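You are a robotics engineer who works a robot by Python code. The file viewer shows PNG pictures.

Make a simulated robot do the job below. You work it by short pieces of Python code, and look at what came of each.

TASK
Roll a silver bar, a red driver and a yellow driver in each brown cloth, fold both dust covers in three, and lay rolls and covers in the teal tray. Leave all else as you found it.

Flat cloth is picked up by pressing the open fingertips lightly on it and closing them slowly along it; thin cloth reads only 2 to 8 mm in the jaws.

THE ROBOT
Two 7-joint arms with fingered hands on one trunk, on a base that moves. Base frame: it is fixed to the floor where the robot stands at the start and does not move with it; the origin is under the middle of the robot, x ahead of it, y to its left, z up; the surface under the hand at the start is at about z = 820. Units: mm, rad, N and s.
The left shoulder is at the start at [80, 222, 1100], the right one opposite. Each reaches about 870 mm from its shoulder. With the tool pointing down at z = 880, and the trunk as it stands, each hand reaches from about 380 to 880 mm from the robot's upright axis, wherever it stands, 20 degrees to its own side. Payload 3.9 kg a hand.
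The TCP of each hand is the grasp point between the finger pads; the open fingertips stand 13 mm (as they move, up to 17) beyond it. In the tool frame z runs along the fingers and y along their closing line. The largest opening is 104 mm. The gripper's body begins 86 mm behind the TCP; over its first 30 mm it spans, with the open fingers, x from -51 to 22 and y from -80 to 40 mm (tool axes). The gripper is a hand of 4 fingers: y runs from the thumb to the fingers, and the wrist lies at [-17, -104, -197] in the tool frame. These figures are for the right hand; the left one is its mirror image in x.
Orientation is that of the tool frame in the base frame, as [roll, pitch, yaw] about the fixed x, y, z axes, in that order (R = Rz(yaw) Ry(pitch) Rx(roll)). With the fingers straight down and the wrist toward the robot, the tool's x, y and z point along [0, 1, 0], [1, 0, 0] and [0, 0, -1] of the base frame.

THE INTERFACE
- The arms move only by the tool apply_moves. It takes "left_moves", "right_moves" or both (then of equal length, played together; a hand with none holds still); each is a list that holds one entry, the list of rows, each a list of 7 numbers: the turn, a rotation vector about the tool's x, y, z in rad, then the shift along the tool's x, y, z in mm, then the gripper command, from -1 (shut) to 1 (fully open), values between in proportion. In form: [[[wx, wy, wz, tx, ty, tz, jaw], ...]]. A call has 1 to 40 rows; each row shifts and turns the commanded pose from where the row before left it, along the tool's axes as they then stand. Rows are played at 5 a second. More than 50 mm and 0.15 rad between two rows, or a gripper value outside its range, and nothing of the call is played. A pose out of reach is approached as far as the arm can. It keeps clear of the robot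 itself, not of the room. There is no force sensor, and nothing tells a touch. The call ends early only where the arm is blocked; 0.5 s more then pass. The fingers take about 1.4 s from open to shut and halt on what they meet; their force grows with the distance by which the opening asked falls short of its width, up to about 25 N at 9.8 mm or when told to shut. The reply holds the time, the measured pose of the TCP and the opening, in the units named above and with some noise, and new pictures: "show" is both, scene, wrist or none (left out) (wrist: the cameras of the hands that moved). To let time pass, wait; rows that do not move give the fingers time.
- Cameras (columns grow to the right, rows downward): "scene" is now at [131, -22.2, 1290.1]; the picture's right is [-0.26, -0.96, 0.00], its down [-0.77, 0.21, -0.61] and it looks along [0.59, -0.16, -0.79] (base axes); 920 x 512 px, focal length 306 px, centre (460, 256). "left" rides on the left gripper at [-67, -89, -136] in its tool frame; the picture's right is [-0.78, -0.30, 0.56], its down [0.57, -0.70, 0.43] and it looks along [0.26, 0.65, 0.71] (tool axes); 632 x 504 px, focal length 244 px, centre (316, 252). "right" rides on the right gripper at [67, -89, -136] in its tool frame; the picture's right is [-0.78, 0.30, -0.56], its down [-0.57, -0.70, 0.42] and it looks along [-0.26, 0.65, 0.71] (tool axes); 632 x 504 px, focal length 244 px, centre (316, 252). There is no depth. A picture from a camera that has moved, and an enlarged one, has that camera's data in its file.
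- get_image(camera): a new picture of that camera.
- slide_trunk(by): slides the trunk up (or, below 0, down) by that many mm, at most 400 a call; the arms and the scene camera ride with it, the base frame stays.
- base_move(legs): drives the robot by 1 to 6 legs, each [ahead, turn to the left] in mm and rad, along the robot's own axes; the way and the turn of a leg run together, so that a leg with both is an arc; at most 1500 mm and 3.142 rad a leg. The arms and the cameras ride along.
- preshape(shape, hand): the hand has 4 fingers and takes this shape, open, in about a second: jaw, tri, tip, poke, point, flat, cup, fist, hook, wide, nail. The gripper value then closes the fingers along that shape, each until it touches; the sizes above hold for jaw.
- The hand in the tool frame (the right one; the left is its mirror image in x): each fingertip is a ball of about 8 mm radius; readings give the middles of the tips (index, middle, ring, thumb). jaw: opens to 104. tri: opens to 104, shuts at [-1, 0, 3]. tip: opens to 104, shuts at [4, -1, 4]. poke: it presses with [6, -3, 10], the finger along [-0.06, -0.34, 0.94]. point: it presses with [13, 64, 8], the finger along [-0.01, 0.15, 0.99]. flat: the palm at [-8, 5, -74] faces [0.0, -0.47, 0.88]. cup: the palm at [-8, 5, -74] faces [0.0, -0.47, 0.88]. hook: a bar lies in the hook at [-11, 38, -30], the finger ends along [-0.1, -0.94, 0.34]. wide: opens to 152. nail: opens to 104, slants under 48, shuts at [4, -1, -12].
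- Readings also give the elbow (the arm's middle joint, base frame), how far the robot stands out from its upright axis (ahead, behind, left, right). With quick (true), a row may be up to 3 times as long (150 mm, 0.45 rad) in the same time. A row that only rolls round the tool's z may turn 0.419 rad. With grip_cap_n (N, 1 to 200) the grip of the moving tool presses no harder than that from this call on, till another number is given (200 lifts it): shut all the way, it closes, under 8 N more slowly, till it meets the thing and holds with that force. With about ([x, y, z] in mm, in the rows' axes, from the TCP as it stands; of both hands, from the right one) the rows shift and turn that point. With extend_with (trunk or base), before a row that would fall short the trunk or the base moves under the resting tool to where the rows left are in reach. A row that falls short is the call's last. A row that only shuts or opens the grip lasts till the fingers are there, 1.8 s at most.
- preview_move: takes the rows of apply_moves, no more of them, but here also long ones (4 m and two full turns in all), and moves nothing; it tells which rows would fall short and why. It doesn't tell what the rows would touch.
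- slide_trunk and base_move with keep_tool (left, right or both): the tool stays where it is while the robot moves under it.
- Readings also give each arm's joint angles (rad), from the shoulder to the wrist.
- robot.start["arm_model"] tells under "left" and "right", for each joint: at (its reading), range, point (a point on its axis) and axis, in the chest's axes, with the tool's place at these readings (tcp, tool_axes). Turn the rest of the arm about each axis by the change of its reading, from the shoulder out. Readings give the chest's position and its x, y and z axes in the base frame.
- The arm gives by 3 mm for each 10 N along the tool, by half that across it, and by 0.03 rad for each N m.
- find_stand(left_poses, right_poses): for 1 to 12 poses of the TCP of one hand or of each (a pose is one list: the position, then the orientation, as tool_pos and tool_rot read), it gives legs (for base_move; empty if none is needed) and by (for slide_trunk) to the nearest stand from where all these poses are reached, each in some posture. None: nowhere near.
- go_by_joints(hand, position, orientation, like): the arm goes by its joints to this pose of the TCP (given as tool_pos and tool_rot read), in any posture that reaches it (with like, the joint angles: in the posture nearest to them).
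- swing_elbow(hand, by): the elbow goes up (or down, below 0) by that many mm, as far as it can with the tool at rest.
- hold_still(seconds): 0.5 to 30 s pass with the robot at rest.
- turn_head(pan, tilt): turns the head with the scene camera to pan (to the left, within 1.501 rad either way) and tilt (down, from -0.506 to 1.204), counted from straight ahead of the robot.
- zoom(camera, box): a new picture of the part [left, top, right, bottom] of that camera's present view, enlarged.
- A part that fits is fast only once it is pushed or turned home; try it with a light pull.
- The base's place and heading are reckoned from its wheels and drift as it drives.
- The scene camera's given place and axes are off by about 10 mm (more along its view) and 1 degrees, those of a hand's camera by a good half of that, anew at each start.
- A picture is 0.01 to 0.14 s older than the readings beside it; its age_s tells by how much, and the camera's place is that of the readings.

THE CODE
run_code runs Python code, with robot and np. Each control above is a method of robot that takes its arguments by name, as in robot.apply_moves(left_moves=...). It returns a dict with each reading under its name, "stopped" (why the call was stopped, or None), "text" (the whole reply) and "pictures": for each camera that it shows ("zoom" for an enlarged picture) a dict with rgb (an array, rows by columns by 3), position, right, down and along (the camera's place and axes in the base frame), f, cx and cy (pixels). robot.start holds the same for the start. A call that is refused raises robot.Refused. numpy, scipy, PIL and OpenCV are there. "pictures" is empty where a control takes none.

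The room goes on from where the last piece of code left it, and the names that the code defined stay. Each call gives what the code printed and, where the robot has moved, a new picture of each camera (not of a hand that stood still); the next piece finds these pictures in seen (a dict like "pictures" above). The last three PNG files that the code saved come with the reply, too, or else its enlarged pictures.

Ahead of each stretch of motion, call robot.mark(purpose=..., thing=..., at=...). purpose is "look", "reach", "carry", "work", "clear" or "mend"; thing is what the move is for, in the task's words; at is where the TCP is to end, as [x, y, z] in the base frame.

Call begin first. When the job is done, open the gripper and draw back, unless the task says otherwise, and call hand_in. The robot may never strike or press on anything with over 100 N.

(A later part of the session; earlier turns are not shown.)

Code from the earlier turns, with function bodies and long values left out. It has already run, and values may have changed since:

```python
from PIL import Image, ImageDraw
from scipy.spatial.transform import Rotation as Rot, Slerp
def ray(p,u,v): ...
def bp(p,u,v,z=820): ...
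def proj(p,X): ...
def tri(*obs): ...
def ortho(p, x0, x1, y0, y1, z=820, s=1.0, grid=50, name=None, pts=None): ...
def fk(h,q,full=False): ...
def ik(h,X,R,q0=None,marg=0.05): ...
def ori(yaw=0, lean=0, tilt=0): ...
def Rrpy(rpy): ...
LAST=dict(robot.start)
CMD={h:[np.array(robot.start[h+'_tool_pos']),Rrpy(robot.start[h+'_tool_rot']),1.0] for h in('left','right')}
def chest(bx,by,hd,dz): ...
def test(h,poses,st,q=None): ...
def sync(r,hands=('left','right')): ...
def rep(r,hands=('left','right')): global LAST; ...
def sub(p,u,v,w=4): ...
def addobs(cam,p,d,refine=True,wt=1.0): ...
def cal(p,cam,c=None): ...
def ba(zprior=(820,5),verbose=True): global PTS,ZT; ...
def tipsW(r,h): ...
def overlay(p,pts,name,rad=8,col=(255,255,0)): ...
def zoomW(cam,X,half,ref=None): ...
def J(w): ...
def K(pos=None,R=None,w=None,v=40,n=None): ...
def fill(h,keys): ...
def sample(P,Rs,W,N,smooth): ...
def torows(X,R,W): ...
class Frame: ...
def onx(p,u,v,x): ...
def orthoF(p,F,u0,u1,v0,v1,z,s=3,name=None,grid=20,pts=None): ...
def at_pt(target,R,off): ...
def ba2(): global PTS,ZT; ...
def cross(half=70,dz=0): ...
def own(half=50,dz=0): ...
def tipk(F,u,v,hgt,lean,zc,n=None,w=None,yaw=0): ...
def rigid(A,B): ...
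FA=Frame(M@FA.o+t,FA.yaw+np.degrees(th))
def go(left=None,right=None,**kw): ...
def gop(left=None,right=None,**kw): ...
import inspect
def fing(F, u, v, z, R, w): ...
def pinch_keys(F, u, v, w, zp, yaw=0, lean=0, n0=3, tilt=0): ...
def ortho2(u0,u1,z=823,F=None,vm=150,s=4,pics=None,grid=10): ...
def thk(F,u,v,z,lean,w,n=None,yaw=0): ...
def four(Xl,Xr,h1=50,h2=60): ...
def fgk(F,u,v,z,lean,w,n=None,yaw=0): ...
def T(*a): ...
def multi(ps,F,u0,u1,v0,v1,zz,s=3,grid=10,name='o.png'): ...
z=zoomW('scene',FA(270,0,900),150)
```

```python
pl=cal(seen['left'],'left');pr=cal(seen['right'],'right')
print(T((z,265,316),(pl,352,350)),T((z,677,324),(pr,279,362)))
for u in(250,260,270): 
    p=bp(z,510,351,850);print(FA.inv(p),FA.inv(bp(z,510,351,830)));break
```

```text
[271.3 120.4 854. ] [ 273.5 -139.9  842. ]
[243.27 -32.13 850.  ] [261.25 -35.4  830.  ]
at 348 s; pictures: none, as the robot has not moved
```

```python
robot.mark(purpose='work',thing='roll',at=list(FA(168,95,848)))
Lk=[K(FA(258,95,925),FA.R(-2,6),n=3),K(FA(210,95,890),FA.R(-2,24),n=3),K(FA(168,95,862),FA.R(-2,42),n=3),K(FA(166,95,847),FA.R(-2,45),n=2)]
Rk=[K(FA(253,-110,928),FA.R(-2,6),n=3),K(FA(205,-110,893),FA.R(-2,24),n=3),K(FA(163,-110,865),FA.R(-2,42),n=3),K(FA(161,-110,850),FA.R(-2,45),n=2)]
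r=gop(left=Lk,right=Rk)
z=zoomW('scene',FA(180,0,835),150);Image.fromarray(z['rgb']).save('s.png')
```

```text
t 350.7 stopped None chest [-97.4, 8.6, 1276.5]
  left [496.4 -51.1 846.2] d [-0.99  1.37 -0.8 ] dR [ 0.   0.2 -0.1] w 6.7 elb [263.9, 92.0, 1182.0] q [1.243, 0.0, -1.262, 0.339, 1.415, -1.36, 0.51]
    tips [[-7.5, 11.8, 5.0], [11.3, 10.7, 3.3], [30.6, 5.9, 0.3], [-1.1, -3.6, -0.1]] z [834.3, 836.3, 841.8, 848.8]
  right [ 464.3 -253.9  851.6] d [0.99 0.78 1.6 ] dR [ 0.  -0.1 -0.2] w 8.7 elb [175.9, -289.0, 1106.0] q [0.817, 0.278, -0.48, 0.887, 0.667, -1.656, 0.426]
    tips [[8.3, 12.2, 3.2], [-11.1, 11.6, 3.6], [-30.1, 6.4, -0.7], [0.6, -4.1, 0.4]] z [840.7, 840.9, 847.5, 854.2]
at 351 s; pictures: scene, right, left, s.png
```

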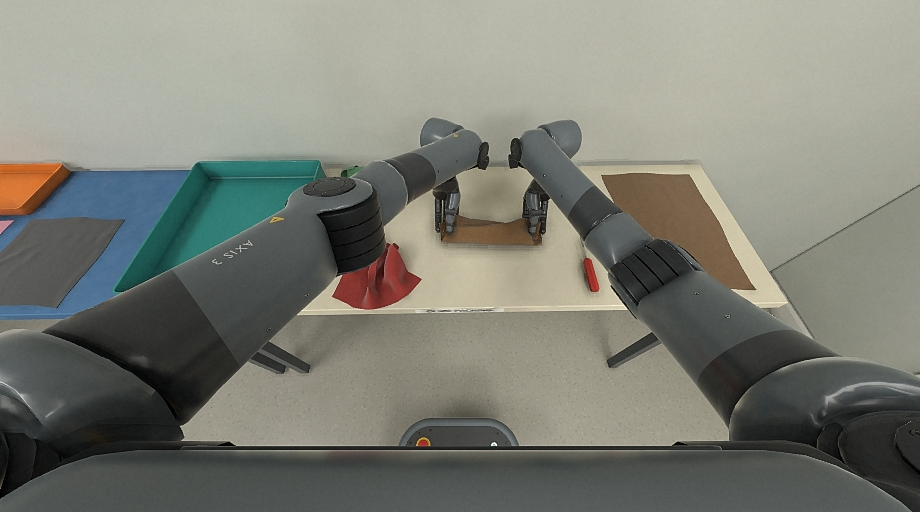

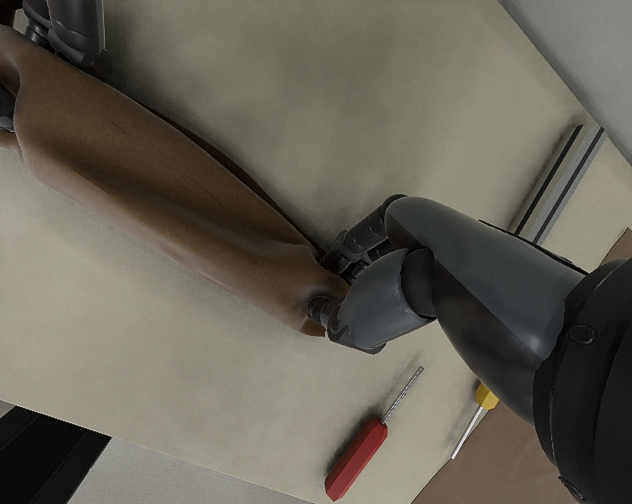

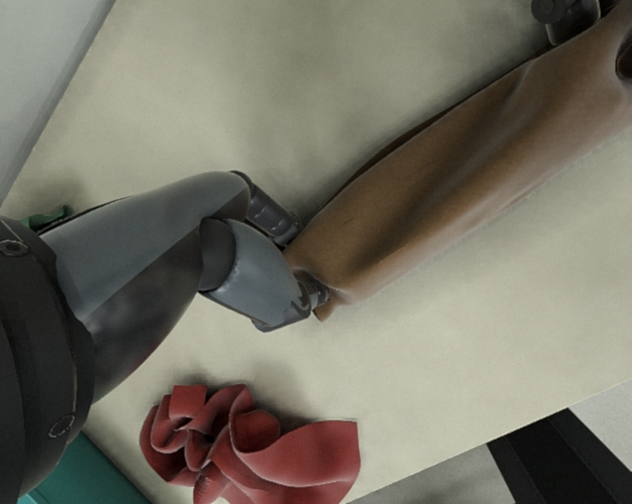

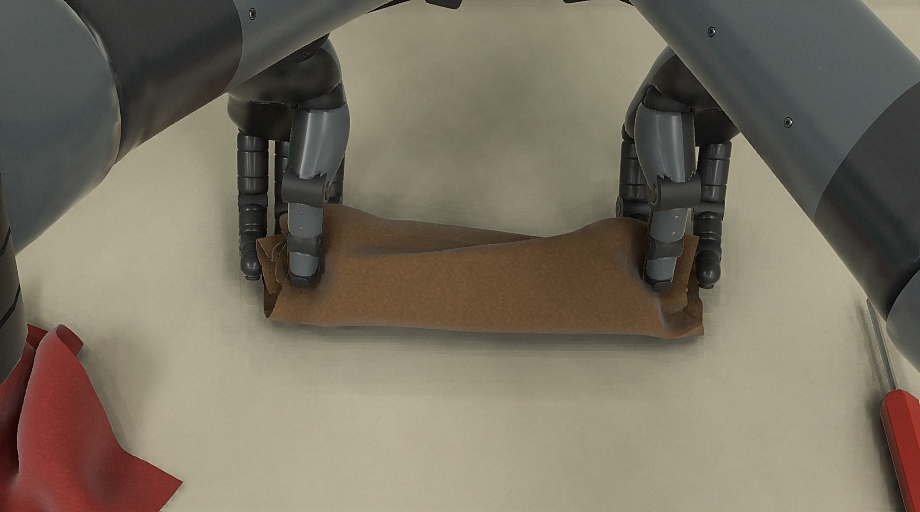

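```python
robot.mark(purpose='clear',thing='roll',at=list(FA(120,175,930)))
Lk=[K(FA(156,95,859),FA.R(-2,43),36,n=3),K(FA(158,135,866),FA.R(-2,38),44,n=3),K(FA(125,175,935),FA.R(-2,15),44,n=4)]
Rk=[K(FA(151,-110,862),FA.R(-2,43),36,n=3),K(FA(153,-152,869),FA.R(-2,38),44,n=3),K(FA(120,-190,938),FA.R(-2,15),44,n=4)]
r=gop(left=Lk,right=Rk)
z=zoomW('scene',FA(180,0,835),110);Image.fromarray(z['rgb']).save('s.png')
a=zoomW('left',FA(170,40,835),100)['rgb'];b=zoomW('right',FA(170,-60,835),100)['rgb']
Image.fromarray(np.hstack([a,b])).save('x.png')
```

```text
t 354.1 stopped None chest [-97.1, 8.1, 1276.9]
  left [467.1  34.  934.4] d [-1.07  1.46 -0.6 ] dR [ 0.3  0.2 -0.1] w 43.7 elb [250.0, 363.0, 1189.8] q [0.922, 0.916, -1.197, 1.915, 0.826, -1.281, 1.204]
    tips [[-10.4, 29.8, 4.5], [11.2, 29.8, 3.5], [31.2, 30.7, -0.2], [-0.2, -31.2, 3.0]] z [922.2, 923.3, 926.7, 939.7]
  right [ 411.1 -326.8  939.6] d [-0.26  1.25  1.6 ] dR [ 0.2  0.1 -0.1] w 40.5 elb [29.0, -377.0, 1046.1] q [0.278, 0.557, -0.276, 1.887, 0.466, -1.604, 0.508]
    tips [[9.2, 30.1, 4.4], [-10.6, 29.9, 4.4], [-31.4, 29.3, 0.9], [-0.6, -30.6, 3.1]] z [927.5, 927.5, 931.0, 944.6]
at 354 s; pictures: scene, right, left, s.png, x.png
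```

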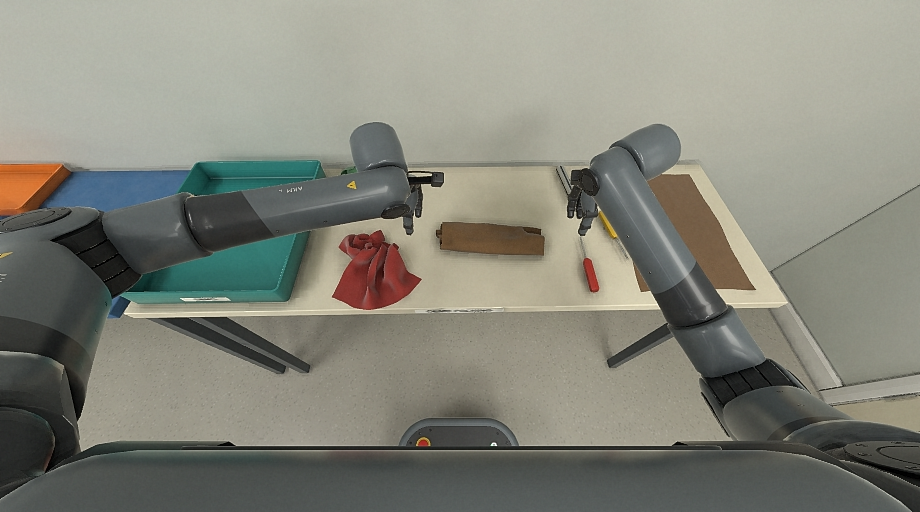

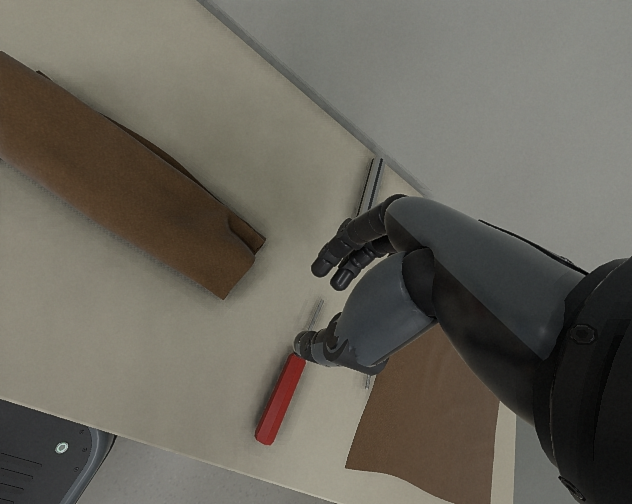

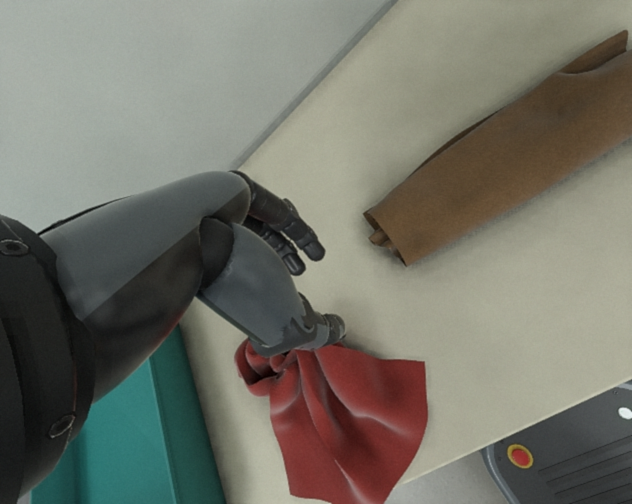

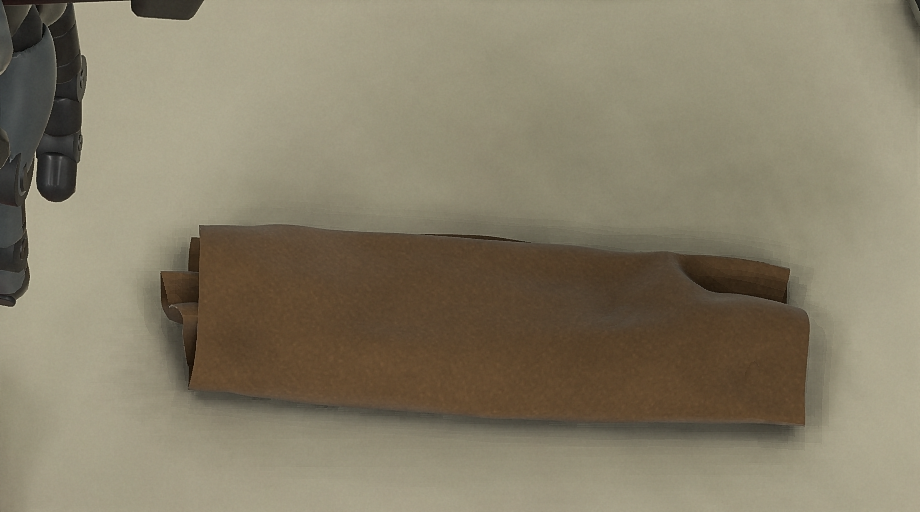

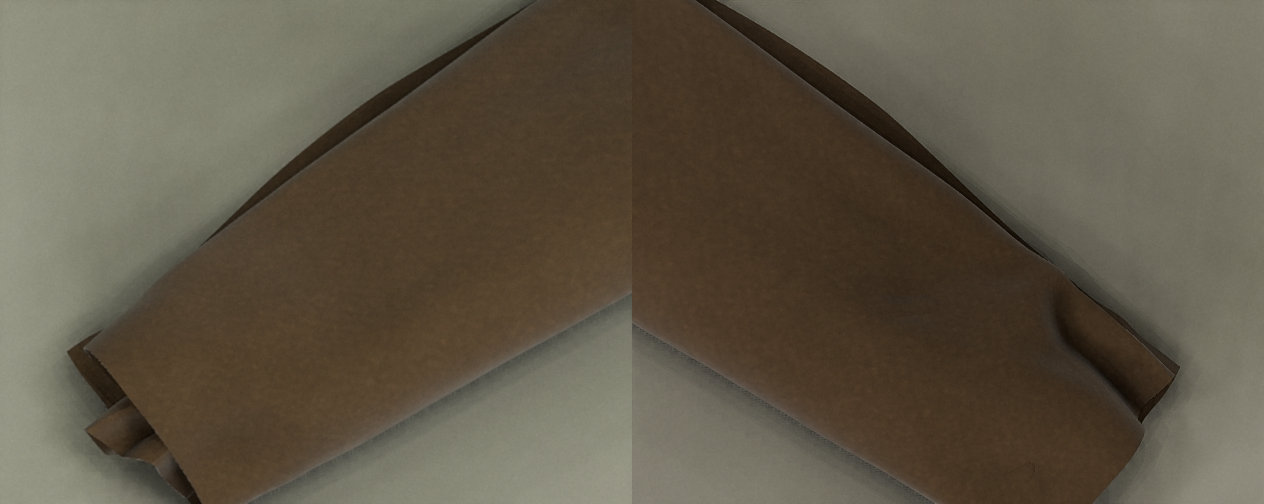

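```python
p=cal(seen['scene'],'scene')
for uv in[(770,272),(800,340),(825,392),(830,408),(918,400),(918,385)]:
    print(uv,FA.inv(bp(p,*uv,0)).round(),FA.inv(bp(p,*uv,100)).round())
for uv in[(786,302),(700,166)]: print(FA.inv(bp(p,*uv,822)).round())
Image.fromarray(robot.zoom(camera='scene',box=[560,100,920,460])['pictures']['zoom']['rgb']).save('s.png')
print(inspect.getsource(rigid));print(PTS);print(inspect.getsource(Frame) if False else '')
```

```text
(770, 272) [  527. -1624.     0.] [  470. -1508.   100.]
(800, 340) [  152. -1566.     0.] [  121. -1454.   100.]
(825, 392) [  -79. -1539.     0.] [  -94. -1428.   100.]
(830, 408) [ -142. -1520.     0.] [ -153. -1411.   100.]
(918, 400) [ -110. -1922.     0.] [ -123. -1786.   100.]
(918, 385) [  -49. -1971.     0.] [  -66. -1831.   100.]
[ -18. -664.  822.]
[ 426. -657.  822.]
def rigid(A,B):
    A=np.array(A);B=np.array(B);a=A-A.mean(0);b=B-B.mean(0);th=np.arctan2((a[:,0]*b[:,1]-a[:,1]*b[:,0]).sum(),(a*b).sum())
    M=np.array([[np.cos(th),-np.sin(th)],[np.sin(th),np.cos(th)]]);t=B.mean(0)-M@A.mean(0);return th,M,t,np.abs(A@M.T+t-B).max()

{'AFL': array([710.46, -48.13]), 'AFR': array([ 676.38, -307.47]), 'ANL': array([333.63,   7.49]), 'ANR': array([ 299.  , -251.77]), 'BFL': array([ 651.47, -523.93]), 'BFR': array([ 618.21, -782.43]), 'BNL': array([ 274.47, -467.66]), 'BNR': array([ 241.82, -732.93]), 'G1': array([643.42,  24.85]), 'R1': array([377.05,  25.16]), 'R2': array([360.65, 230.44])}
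at 354 s; pictures: s.png
```

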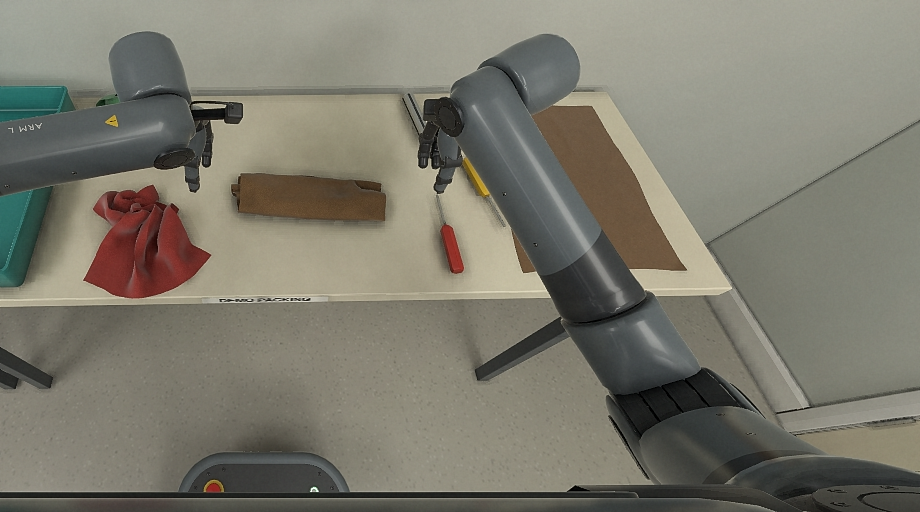

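```python
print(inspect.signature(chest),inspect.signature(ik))
def stand(u,v,dz=180):
    X=FA(u,v,0);return (X[0],X[1],-0.148,dz)
print(FA.inv([-100,4,0]))
def tl(yaw,t): # left hand at yaw, top leaning toward tool -x by t
    return FA.R(yaw,0)@Rot.from_euler('y',t,degrees=True).as_matrix()
print(tl(-90,25)[:,2],FA.R(0,0)[:,1])
for st in(stand(-423,-455),stand(-423,-455,80),stand(-350,-455,150)):
    print(st)
    test('left',[('bar0',FA(322,-237,836),FA.R(-87,0)),('bar25',FA(322,-237,836),tl(-87,25)),('yel',FA(190,-321,836),FA.R(-83,0)),('red',FA(50,-241,836),FA.R(-90,0)),('place',FA(97,-481,836),FA.R(0,0)),('placeR',FA(163,-515,836),FA.R(0,0))],st,q=np.array(LAST['left_joint angles']))
```

```text
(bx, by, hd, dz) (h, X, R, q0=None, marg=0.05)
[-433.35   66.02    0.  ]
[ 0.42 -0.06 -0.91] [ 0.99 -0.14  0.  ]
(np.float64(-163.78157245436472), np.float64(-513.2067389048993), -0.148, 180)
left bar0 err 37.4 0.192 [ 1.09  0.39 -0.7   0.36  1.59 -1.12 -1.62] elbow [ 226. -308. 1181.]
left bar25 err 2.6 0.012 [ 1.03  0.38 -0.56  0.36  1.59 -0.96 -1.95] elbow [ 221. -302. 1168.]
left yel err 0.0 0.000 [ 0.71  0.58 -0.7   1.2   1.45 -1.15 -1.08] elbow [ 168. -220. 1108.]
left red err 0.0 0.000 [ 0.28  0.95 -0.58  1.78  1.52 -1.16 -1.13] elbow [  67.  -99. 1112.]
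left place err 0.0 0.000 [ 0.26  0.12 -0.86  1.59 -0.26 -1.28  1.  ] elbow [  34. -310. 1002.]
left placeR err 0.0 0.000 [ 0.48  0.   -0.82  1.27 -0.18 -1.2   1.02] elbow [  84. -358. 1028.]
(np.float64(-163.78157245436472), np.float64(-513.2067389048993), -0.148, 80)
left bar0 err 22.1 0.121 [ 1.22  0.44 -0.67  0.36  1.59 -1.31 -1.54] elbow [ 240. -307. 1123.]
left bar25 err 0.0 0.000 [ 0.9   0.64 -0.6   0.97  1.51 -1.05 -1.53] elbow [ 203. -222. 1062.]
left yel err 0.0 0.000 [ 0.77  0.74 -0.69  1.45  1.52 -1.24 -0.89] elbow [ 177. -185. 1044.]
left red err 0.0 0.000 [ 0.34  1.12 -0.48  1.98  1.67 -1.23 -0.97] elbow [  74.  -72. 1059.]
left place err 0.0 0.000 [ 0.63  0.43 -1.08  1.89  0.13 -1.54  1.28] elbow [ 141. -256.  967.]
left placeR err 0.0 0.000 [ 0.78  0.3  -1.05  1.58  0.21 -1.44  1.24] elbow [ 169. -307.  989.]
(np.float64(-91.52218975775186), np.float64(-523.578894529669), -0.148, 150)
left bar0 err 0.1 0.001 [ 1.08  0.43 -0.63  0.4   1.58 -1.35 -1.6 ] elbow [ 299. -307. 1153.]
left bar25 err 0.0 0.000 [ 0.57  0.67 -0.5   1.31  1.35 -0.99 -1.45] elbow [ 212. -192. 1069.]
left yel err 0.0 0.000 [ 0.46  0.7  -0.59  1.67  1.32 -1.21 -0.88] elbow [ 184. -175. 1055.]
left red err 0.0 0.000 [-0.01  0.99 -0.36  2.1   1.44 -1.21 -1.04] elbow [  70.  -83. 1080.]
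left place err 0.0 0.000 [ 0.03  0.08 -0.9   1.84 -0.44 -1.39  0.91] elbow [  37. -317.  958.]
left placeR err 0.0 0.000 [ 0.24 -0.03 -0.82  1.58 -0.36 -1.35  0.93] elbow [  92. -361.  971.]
at 354 s; pictures: none, as the robot has not moved
```

```python
robot.mark(purpose='reach',thing='silver bar',at=list(FA(143,-346,935)))
r=robot.base_move(legs=[[0,-1.5306],[521,0],[0,1.5306+0.012]])
print(r['text'][:300]);print(r['robot x, y, heading']);sync(r);rep(r)
z=zoomW('scene',FA(190,-400,822),270)
orthoF(z,FA,-60,440,-700,-100,822,s=1.8,name='s.png')
```

```text
clock: 364.8
left_tool_pos: [401.6, -480.1, 934.9]
left_tool_rot: [-2.876, -0.005, 1.393]
left_grip_width: 43.7
left_shape: jaw
left_fingertips: [[-10.4, 29.8, 4.5], [11.2, 29.8, 3.5], [31.2, 30.7, -0.2], [-0.2, -31.2, 3.0]]
left_joint angles: [0.918, 0.916, -1.196, 1.915, 0.826, -1.283, 1.204]
left
[-163.1, -507.5, -0.14]
t 364.8 stopped None chest [-162.1, -507.1, 1277.0]
  left [ 401.6 -480.1  934.9] d [0. 0. 0.] dR [0. 0. 0.] w 43.7 elb [185.1, -151.0, 1189.1] q [0.918, 0.916, -1.196, 1.915, 0.826, -1.283, 1.204]
    tips [[-10.4, 29.8, 4.5], [11.2, 29.8, 3.5], [31.2, 30.7, -0.2], [-0.2, -31.2, 3.0]] z [922.7, 923.8, 927.2, 940.2]
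  right [ 347.2 -840.9  939.8] d [0. 0. 0.] dR [0. 0. 0.] w 40.5 elb [-33.9, -892.0, 1046.0] q [0.279, 0.557, -0.276, 1.885, 0.466, -1.602, 0.508]
    tips [[9.2, 30.1, 4.4], [-10.6, 29.9, 4.4], [-31.4, 29.3, 0.9], [-0.6, -30.6, 3.1]] z [927.8, 927.8, 931.3, 944.7]
at 365 s; pictures: scene, right, left, s.png
```

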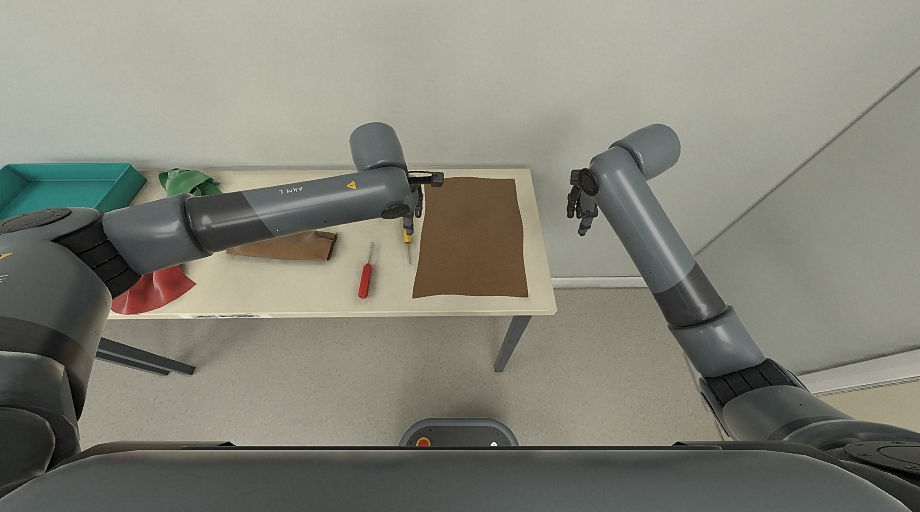

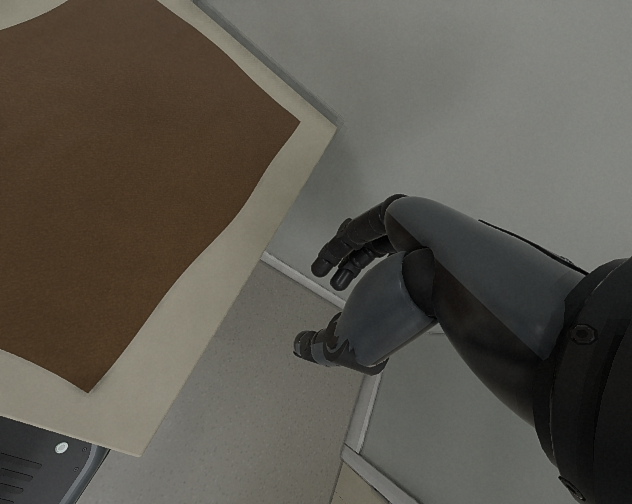

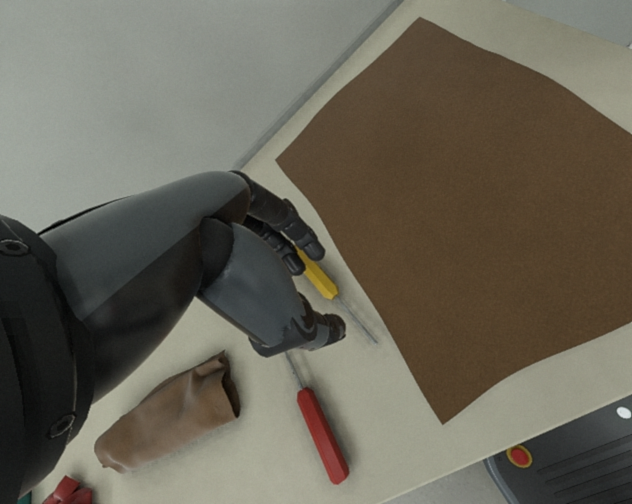

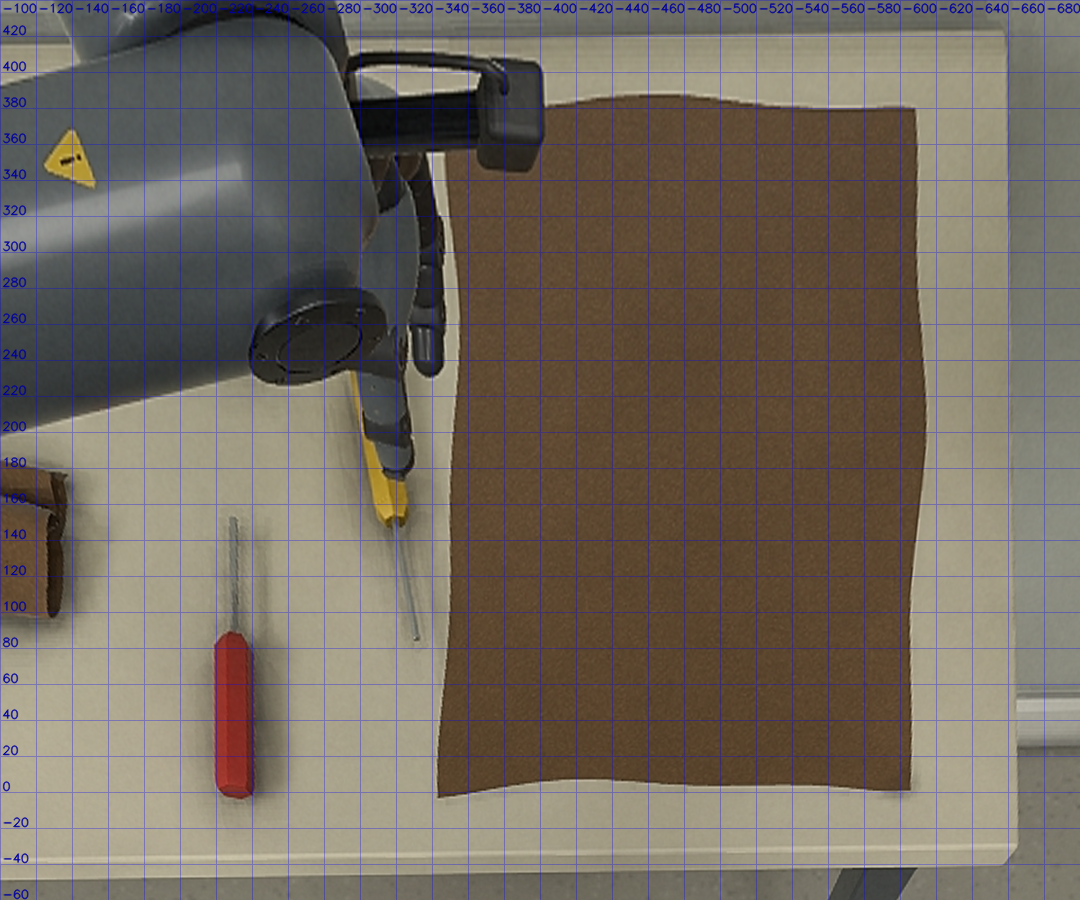

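```python
ps={c:robot.get_image(camera=c)['pictures'][c] for c in ['scene','left','right']}
from PIL import Image
for c in ps: Image.fromarray(ps[c]['rgb']).save(f'/tmp/{c}.png')
print(CMD)
```

```text
{'left': [array([ 401.6, -480.1,  934.9]), array([[ 0.18,  0.95, -0.26],
       [ 0.98, -0.17,  0.05],
       [ 0.  , -0.26, -0.96]]), 44.0], 'right': [array([ 347.2, -840.9,  939.8]), array([[ 0.18,  0.95, -0.25],
       [ 0.98, -0.17,  0.05],
       [ 0.  , -0.26, -0.97]]), 44.0]}
at 365 s; pictures: scene.png, left.png, right.png
```

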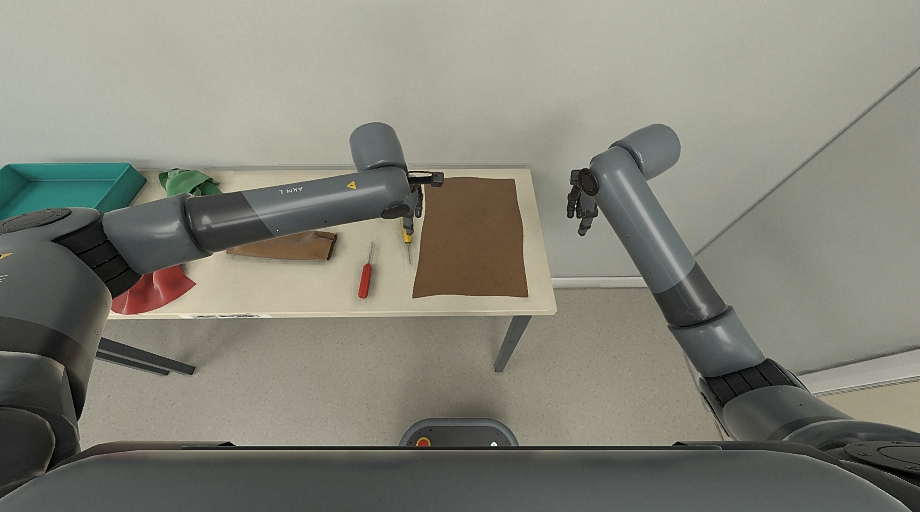

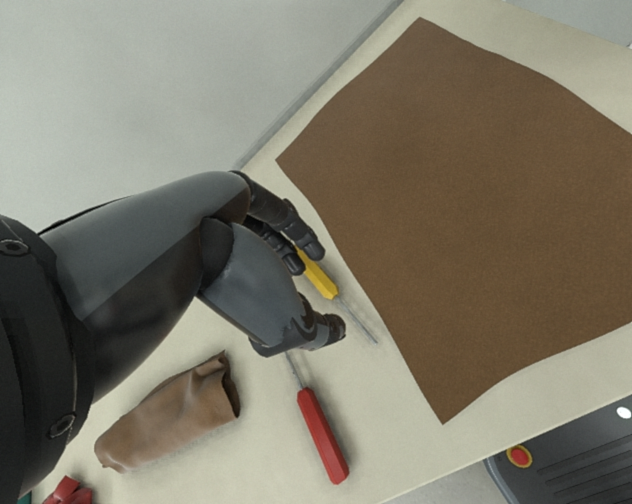

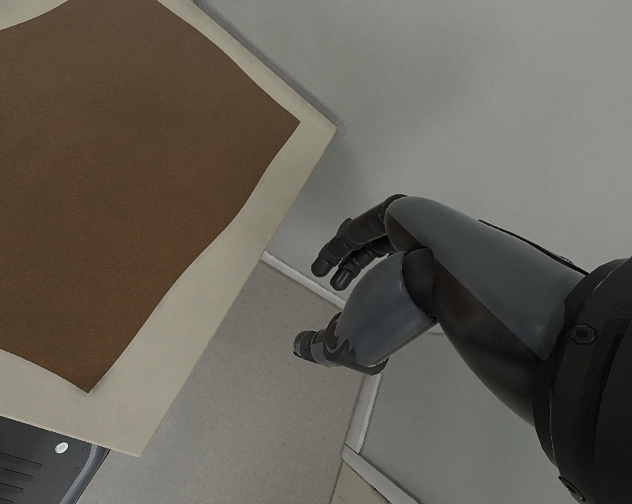

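```python
r=LAST
print({k:r[k] for k in r if k not in('pictures','text')})
st=(-163.1,-507.5,-0.14,177)
q0=np.array(r['left_joint angles'])
test('left',[('pre',FA(290,-230,900),tl(-90,30)),('g30',FA(315,-230,836),tl(-90,30)),('g20',FA(315,-230,836),tl(-90,20)),('g25',FA(315,-230,836),tl(-90,25)),('place',FA(95,-476,840),tl(-3,30)),('place',FA(95,-476,840),tl(-3,20))],st,q0)
```

```text
{'stopped': None, 'clock': 364.8, 'left_tool_pos': [401.6, -480.1, 934.9], 'left_tool_rot': [-2.876, -0.005, 1.393], 'left_grip_width': 43.7, 'left_shape': 'jaw', 'left_fingertips': [[-10.4, 29.8, 4.5], [11.2, 29.8, 3.5], [31.2, 30.7, -0.2], [-0.2, -31.2, 3.0]], 'left_joint angles': [0.918, 0.916, -1.196, 1.915, 0.826, -1.283, 1.204], 'left_elbow': [185.1, -151.0, 1189.1], 'right_tool_pos': [347.2, -840.9, 939.8], 'right_tool_rot': [-2.88, -0.003, 1.394], 'right_grip_width': 40.5, 'right_shape': 'jaw', 'right_fingertips': [[9.2, 30.1, 4.4], [-10.6, 29.9, 4.4], [-31.4, 29.3, 0.9], [-0.6, -30.6, 3.1]], 'right_joint angles': [0.279, 0.557, -0.276, 1.885, 0.466, -1.602, 0.508], 'right_elbow': [-33.9, -892.0, 1046.0], 'trunk travel left (down, up)': [-730.0, 210.0], 'robot x, y, heading': [-163.1, -507.5, -0.14], 'stands out': [620.0, 240.0, 460.0, 440.0], 'chest position': [-162.1, -507.1, 1277.0], 'chest axes': [[0.99, -0.1407, 0.0001], [0.1407, 0.99, 0.0005], [-0.0002, -0.0005, 1.0]], 'head pan, tilt': [0.002, 1.002]}
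left pre err 0.0 0.000 [ 1.28  0.89 -2.    1.    0.13  0.58  0.61] elbow [ 217. -181. 1248.]
left g30 err 0.0 0.000 [ 1.12  0.53 -2.14  0.4   0.37  0.81  0.54] elbow [ 216. -257. 1165.]
left g20 err 10.7 0.052 [ 1.17  0.45 -2.52  0.3   0.62  0.93  0.71] elbow [ 218. -274. 1165.]
left g25 err 4.1 0.019 [ 1.16  0.45 -2.52  0.31  0.69  0.9   0.61] elbow [ 217. -273. 1162.]
left place err 0.0 0.000 [ 1.59  0.12 -2.16  1.54  0.95 -1.33  1.85] elbow [ 224. -414. 1260.]
left place err 0.0 0.000 [ 1.58  0.25 -2.15  1.65  0.82 -1.21  1.97] elbow [ 237. -380. 1269.]
at 365 s; pictures: none, as the robot has not moved
```

```python
robot.mark(purpose='reach',thing='silver bar',at=list(map(float,FA(305,-230,836))))
r=gop(left=[K(FA(285,-230,895),tl(-90,30),40)])
pl=cal(robot.get_image(camera='left')['pictures']['left'],'left');psn=cal(robot.get_image(camera='scene')['pictures']['scene'],'scene')
multi([pl,psn],FA,200,430,-320,-140,[830],s=3)
```

```text
t 368.4 stopped None chest [-161.7, -506.6, 1276.5]
  left [ 570.4 -391.5  894.3] d [ 1.4  -0.41 -0.7 ] dR [-0.1  0.3  0.1] w 40.5 elb [193.9, -160.0, 1198.2] q [0.965, 0.892, -1.119, 1.189, 1.967, -0.686, -1.642]
    tips [[-9.0, 28.1, 3.8], [11.2, 28.5, 4.7], [32.2, 27.8, 0.5], [0.3, -28.7, 2.8]] z [886.6, 895.8, 909.9, 892.0]
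at 368 s; pictures: scene, left, o.png
```

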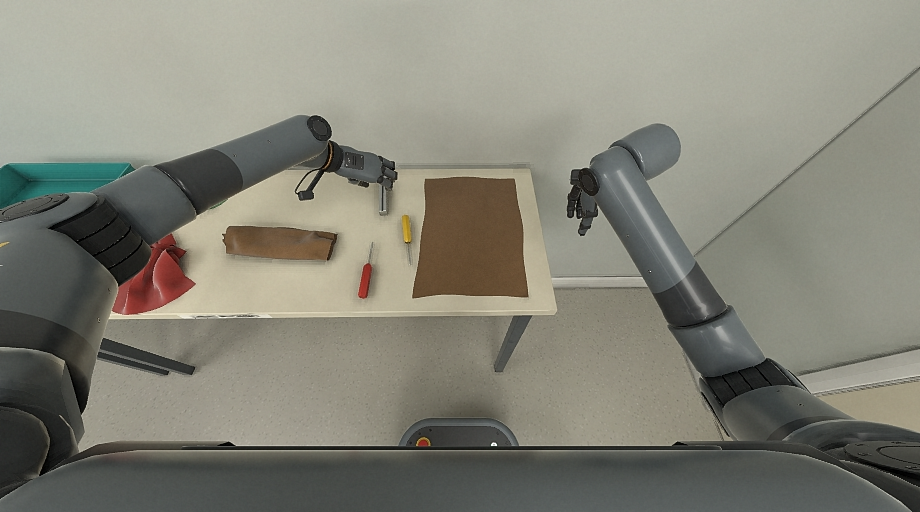

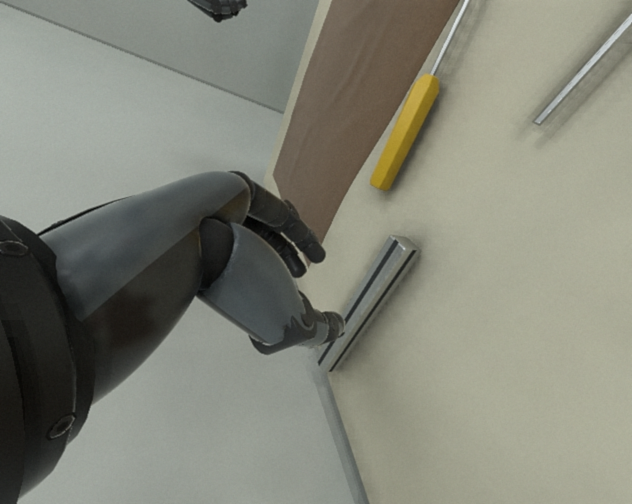

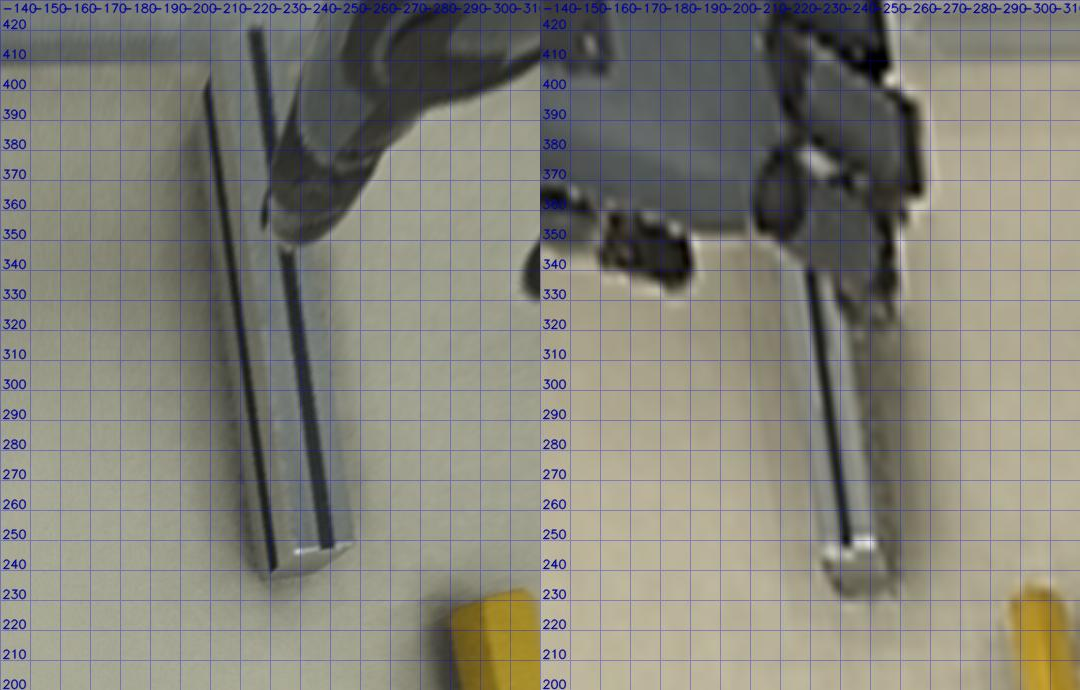

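```python
for t,u in((30,310),(25,308),(22,305),(20,300)):
    v=-231.5+(u-240)*np.tan(np.radians(8))
    print(t,u,end=' ')
    r=go(left=[K(FA(u-4,v,862),tl(-82,t),38),K(FA(u,v,835),tl(-82,t),38)],preview=True)
```

```text
30 310 2 rows: every row is in reach
left fingertips at the last pose, as now bent (base frame): [[590.0, -415.0, 826.0], [608.0, -415.0, 836.0], [624.0, -415.0, 850.0], [598.0, -358.0, 831.0]]
25 308 3 rows: every row is in reach
left fingertips at the last pose, as now bent (base frame): [[588.0, -415.0, 827.0], [606.0, -415.0, 835.0], [623.0, -415.0, 848.0], [596.0, -358.0, 831.0]]
22 305 3 rows: every row is in reach
left fingertips at the last pose, as now bent (base frame): [[584.0, -415.0, 827.0], [603.0, -415.0, 835.0], [621.0, -415.0, 846.0], [593.0, -358.0, 831.0]]
20 300 3 rows: every row is in reach
left fingertips at the last pose, as now bent (base frame): [[579.0, -415.0, 827.0], [598.0, -415.0, 834.0], [616.0, -415.0, 845.0], [587.0, -358.0, 831.0]]
at 368 s; pictures: scene
```

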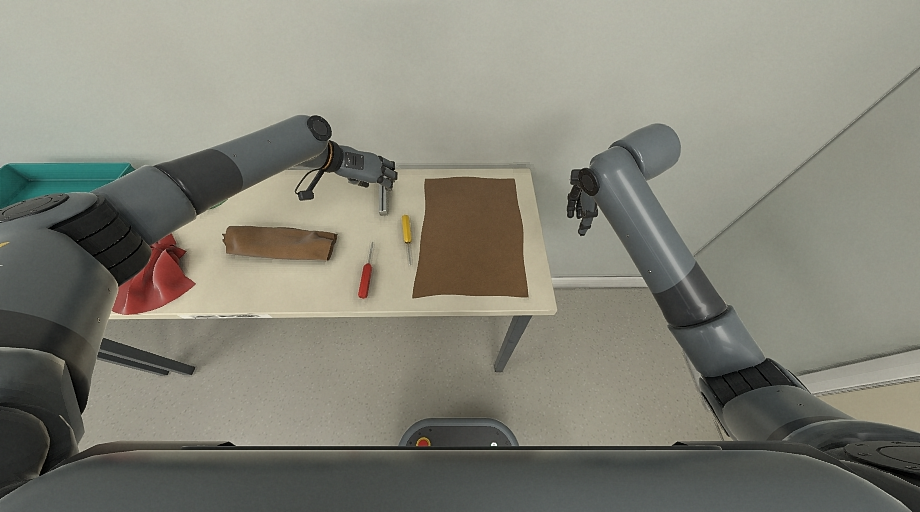

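```python
for t,u in((20,312),(15,308),(12,305),(8,300)):
    v=-231.5+(u-240)*np.tan(np.radians(8))
    print(t,u,end=' ')
    r=go(left=[K(FA(u-4,v,862),tl(-82,t),38),K(FA(u,v,834),tl(-82,t),38)],preview=True)
```

```text
20 312 3 rows: left hand would fall short: row 3 (row 3: the arm is stretched; short by 7.0 mm and 0.0 rad; the last pose is in reach with the trunk moved by -50.0 mm; with extend_with the robot looks for a place from which the rows are in reach)
left fingertips at the last pose, as now bent (base frame): [[591.0, -415.0, 826.0], [610.0, -415.0, 833.0], [628.0, -415.0, 844.0], [599.0, -358.0, 830.0]]
15 308 4 rows: left hand would fall short: row 4 (row 4: the arm is stretched; short by 26.0 mm and 0.0 rad; the last pose is in reach with the trunk moved by -50.0 mm; with extend_with the robot looks for a place from which the rows are in reach)
left fingertips at the last pose, as now bent (base frame): [[587.0, -415.0, 827.0], [606.0, -415.0, 832.0], [625.0, -415.0, 841.0], [595.0, -358.0, 830.0]]
12 305 4 rows: left hand would fall short: row 3, 4 (row 3: the arm is stretched; short by 5.0 mm and 0.035 rad; the last pose is in reach with the trunk moved by -100.0 mm; with extend_with the robot looks for a place from which the rows are in reach)
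left fingertips at the last pose, as now bent (base frame): [[583.0, -415.0, 827.0], [603.0, -415.0, 832.0], [622.0, -415.0, 840.0], [592.0, -358.0, 830.0]]
8 300 4 rows: left hand would fall short: row 3, 4 (row 3: the arm is stretched; short by 9.0 mm and 0.07 rad; the last pose is in reach with the trunk moved by -100.0 mm; with extend_with the robot looks for a place from which the rows are in reach)
left fingertips at the last pose, as now bent (base frame): [[578.0, -415.0, 828.0], [597.0, -415.0, 831.0], [618.0, -415.0, 837.0], [587.0, -358.0, 830.0]]
at 368 s; pictures: scene
```

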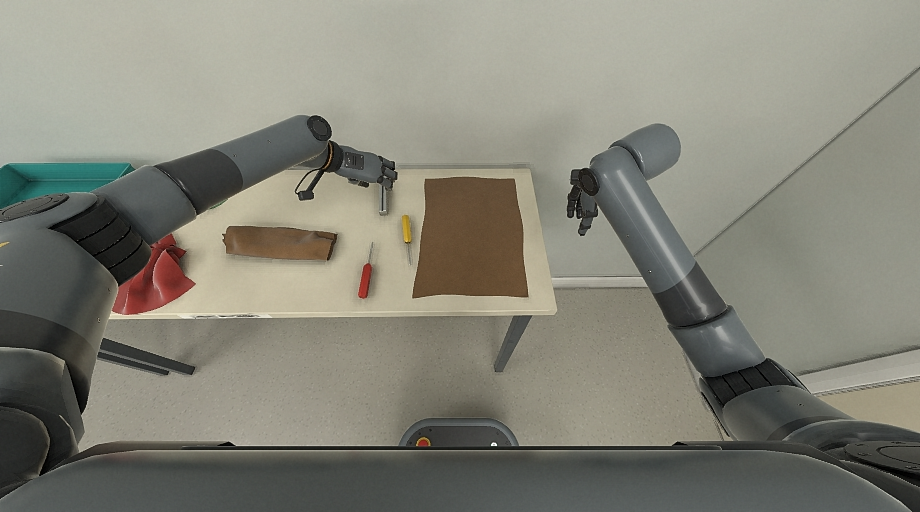

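```python
u=305;v=-231.5+(u-240)*np.tan(np.radians(8))
r=gop(left=[K(FA(u-4,v,862),tl(-82,22),38,n=3),K(FA(u,v,834),tl(-82,22),38,n=3)])
p=zoomW('left',FA(u-15,v,832),70);Image.fromarray(p['rgb']).save('x.png')
```

```text
t 370.2 stopped None chest [-163.0, -506.7, 1276.7]
  left [ 591.6 -387.5  836.6] d [ 1.71 -1.13  2.6 ] dR [-0.4 -0.1 -0.1] w 39.6 elb [216.0, -243.1, 1171.0] q [1.014, 0.585, -1.051, 0.656, 1.976, -0.812, -1.714]
    tips [[-8.9, 26.6, 4.2], [10.7, 27.3, 4.1], [31.8, 26.8, -0.3], [-0.2, -28.5, 2.5]] z [829.5, 837.0, 849.0, 834.0]
at 370 s; pictures: scene, left, x.png
```

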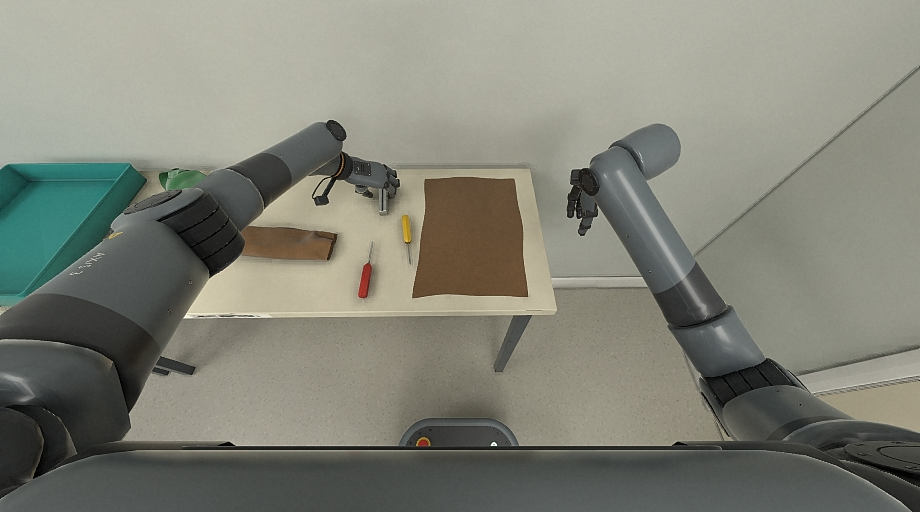

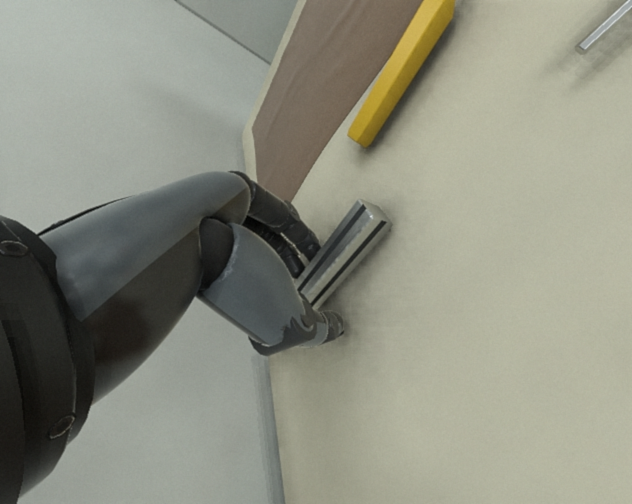

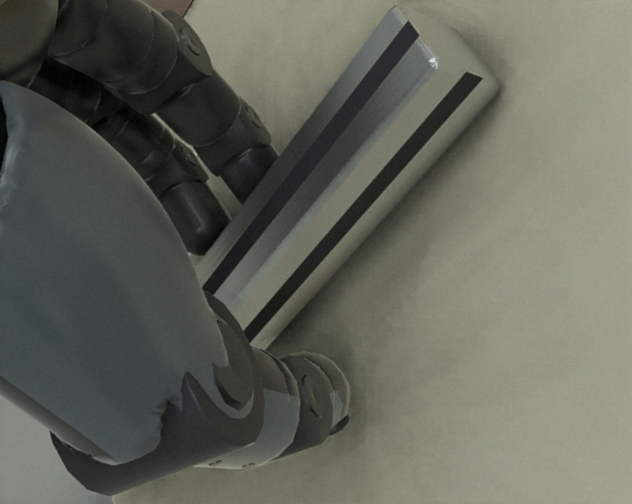

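```python
r=robot.get_image(camera='left');print(r.get('left_tool_pos'))
for z in (836,838,840,842):
    a=bp(p,395,8,z);b=bp(p,437,62,z);c=bp(p,498,88,z-20);print(z,FA.inv(a).round(1),FA.inv(b).round(1),np.linalg.norm(a-b).round(1),FA.inv(c).round(1))
robot.mark(purpose='reach',thing='silver bar',at=list(map(float,FA(305,-222.4,834))))
r=go(left=[K(FA(u,v,833),w=22,n=3),K(w=0,n=3)],grip_cap_n=10)
p=zoomW('left',FA(u-15,v,832),70);Image.fromarray(p['rgb']).save('x.png')
```

```text
None
836 [ 244.1 -253.4  836. ] [ 241.  -234.8  836. ] 18.9 [ 242.  -235.6  816. ]
838 [ 242.9 -251.3  838. ] [ 239.9 -233.   838. ] 18.5 [ 241.1 -234.1  818. ]
840 [ 241.8 -249.2  840. ] [ 238.8 -231.3  840. ] 18.2 [ 240.1 -232.6  820. ]
842 [ 240.7 -247.1  842. ] [ 237.7 -229.5  842. ] 17.8 [ 239.2 -231.1  822. ]
t 372.5 stopped None chest [-163.0, -507.2, 1276.5]
  left [ 591.5 -389.3  836.5] d [ 1.61 -2.93  3.5 ] dR [-0.5 -0.1 -0.2] w 22.3 elb [215.9, -243.9, 1170.0] q [1.016, 0.579, -1.047, 0.651, 1.976, -0.812, -1.717]
    tips [[-9.0, 18.9, 3.3], [10.4, 20.2, 2.8], [30.9, 15.4, 0.2], [-0.1, -13.1, 2.8]] z [830.2, 838.0, 848.1, 833.8]
at 373 s; pictures: scene, left, x.png
```

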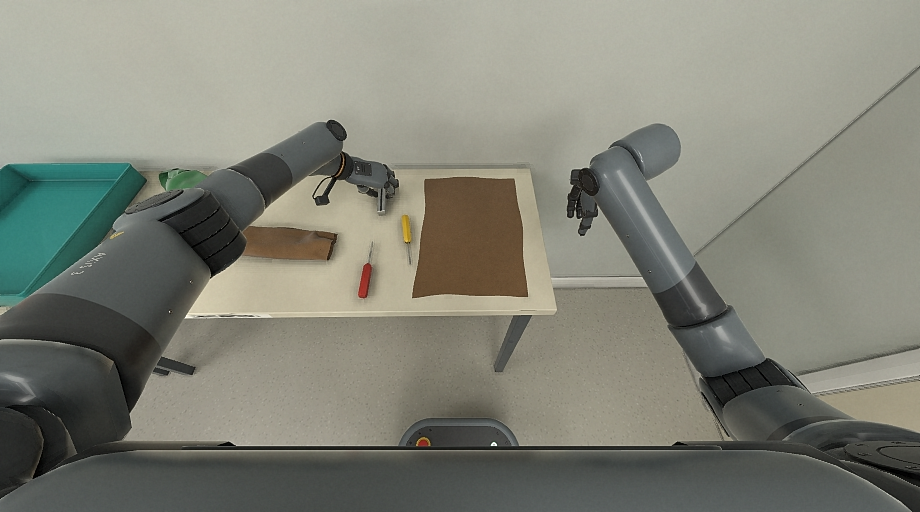

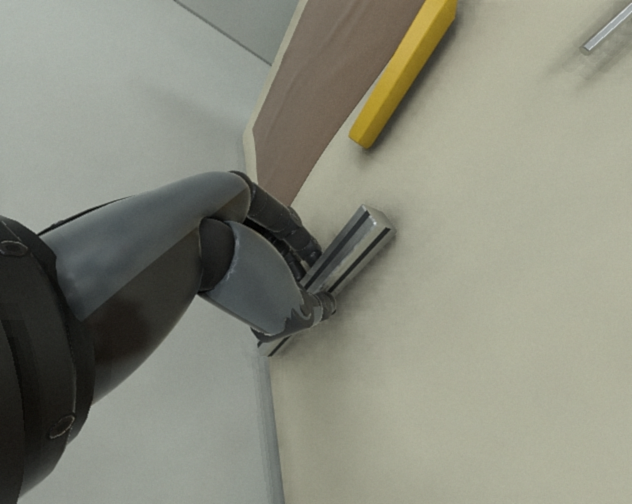

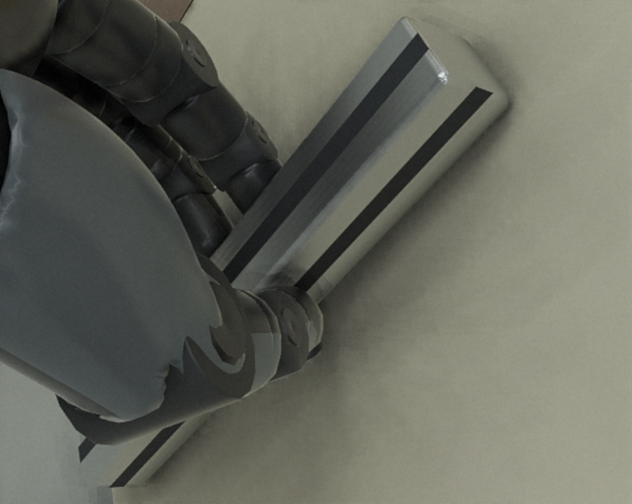

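```python
robot.mark(purpose='carry',thing='silver bar',at=list(map(float,FA(95,-488,836))))
r=gop(left=[K(FA(u-6,v,862),n=3),K(FA(200,-340,905),tl(-45,22)),K(FA(95,-488,858),tl(-2,22))])
pl=cal(robot.get_image(camera='left')['pictures']['left'],'left');psn=cal(robot.get_image(camera='scene')['pictures']['scene'],'scene')
multi([pl,psn],FA,-50,200,-630,-320,[823,862],s=2,grid=20)
```

```text
t 376.0 stopped None chest [-161.9, -507.8, 1276.7]
  left [ 344.8 -621.4  858.5] d [ 0.53 -1.93  0.5 ] dR [0.2 0.2 0. ] w 18.4 elb [160.9, -320.1, 1080.9] q [0.796, 0.223, -1.365, 1.491, 0.112, -1.641, 1.286]
    tips [[-8.2, 18.1, 4.2], [11.4, 19.8, 3.4], [30.1, 12.0, -0.7], [-0.8, -14.2, 2.0]] z [851.5, 859.6, 870.5, 856.4]
at 376 s; pictures: scene, left, o.png
```

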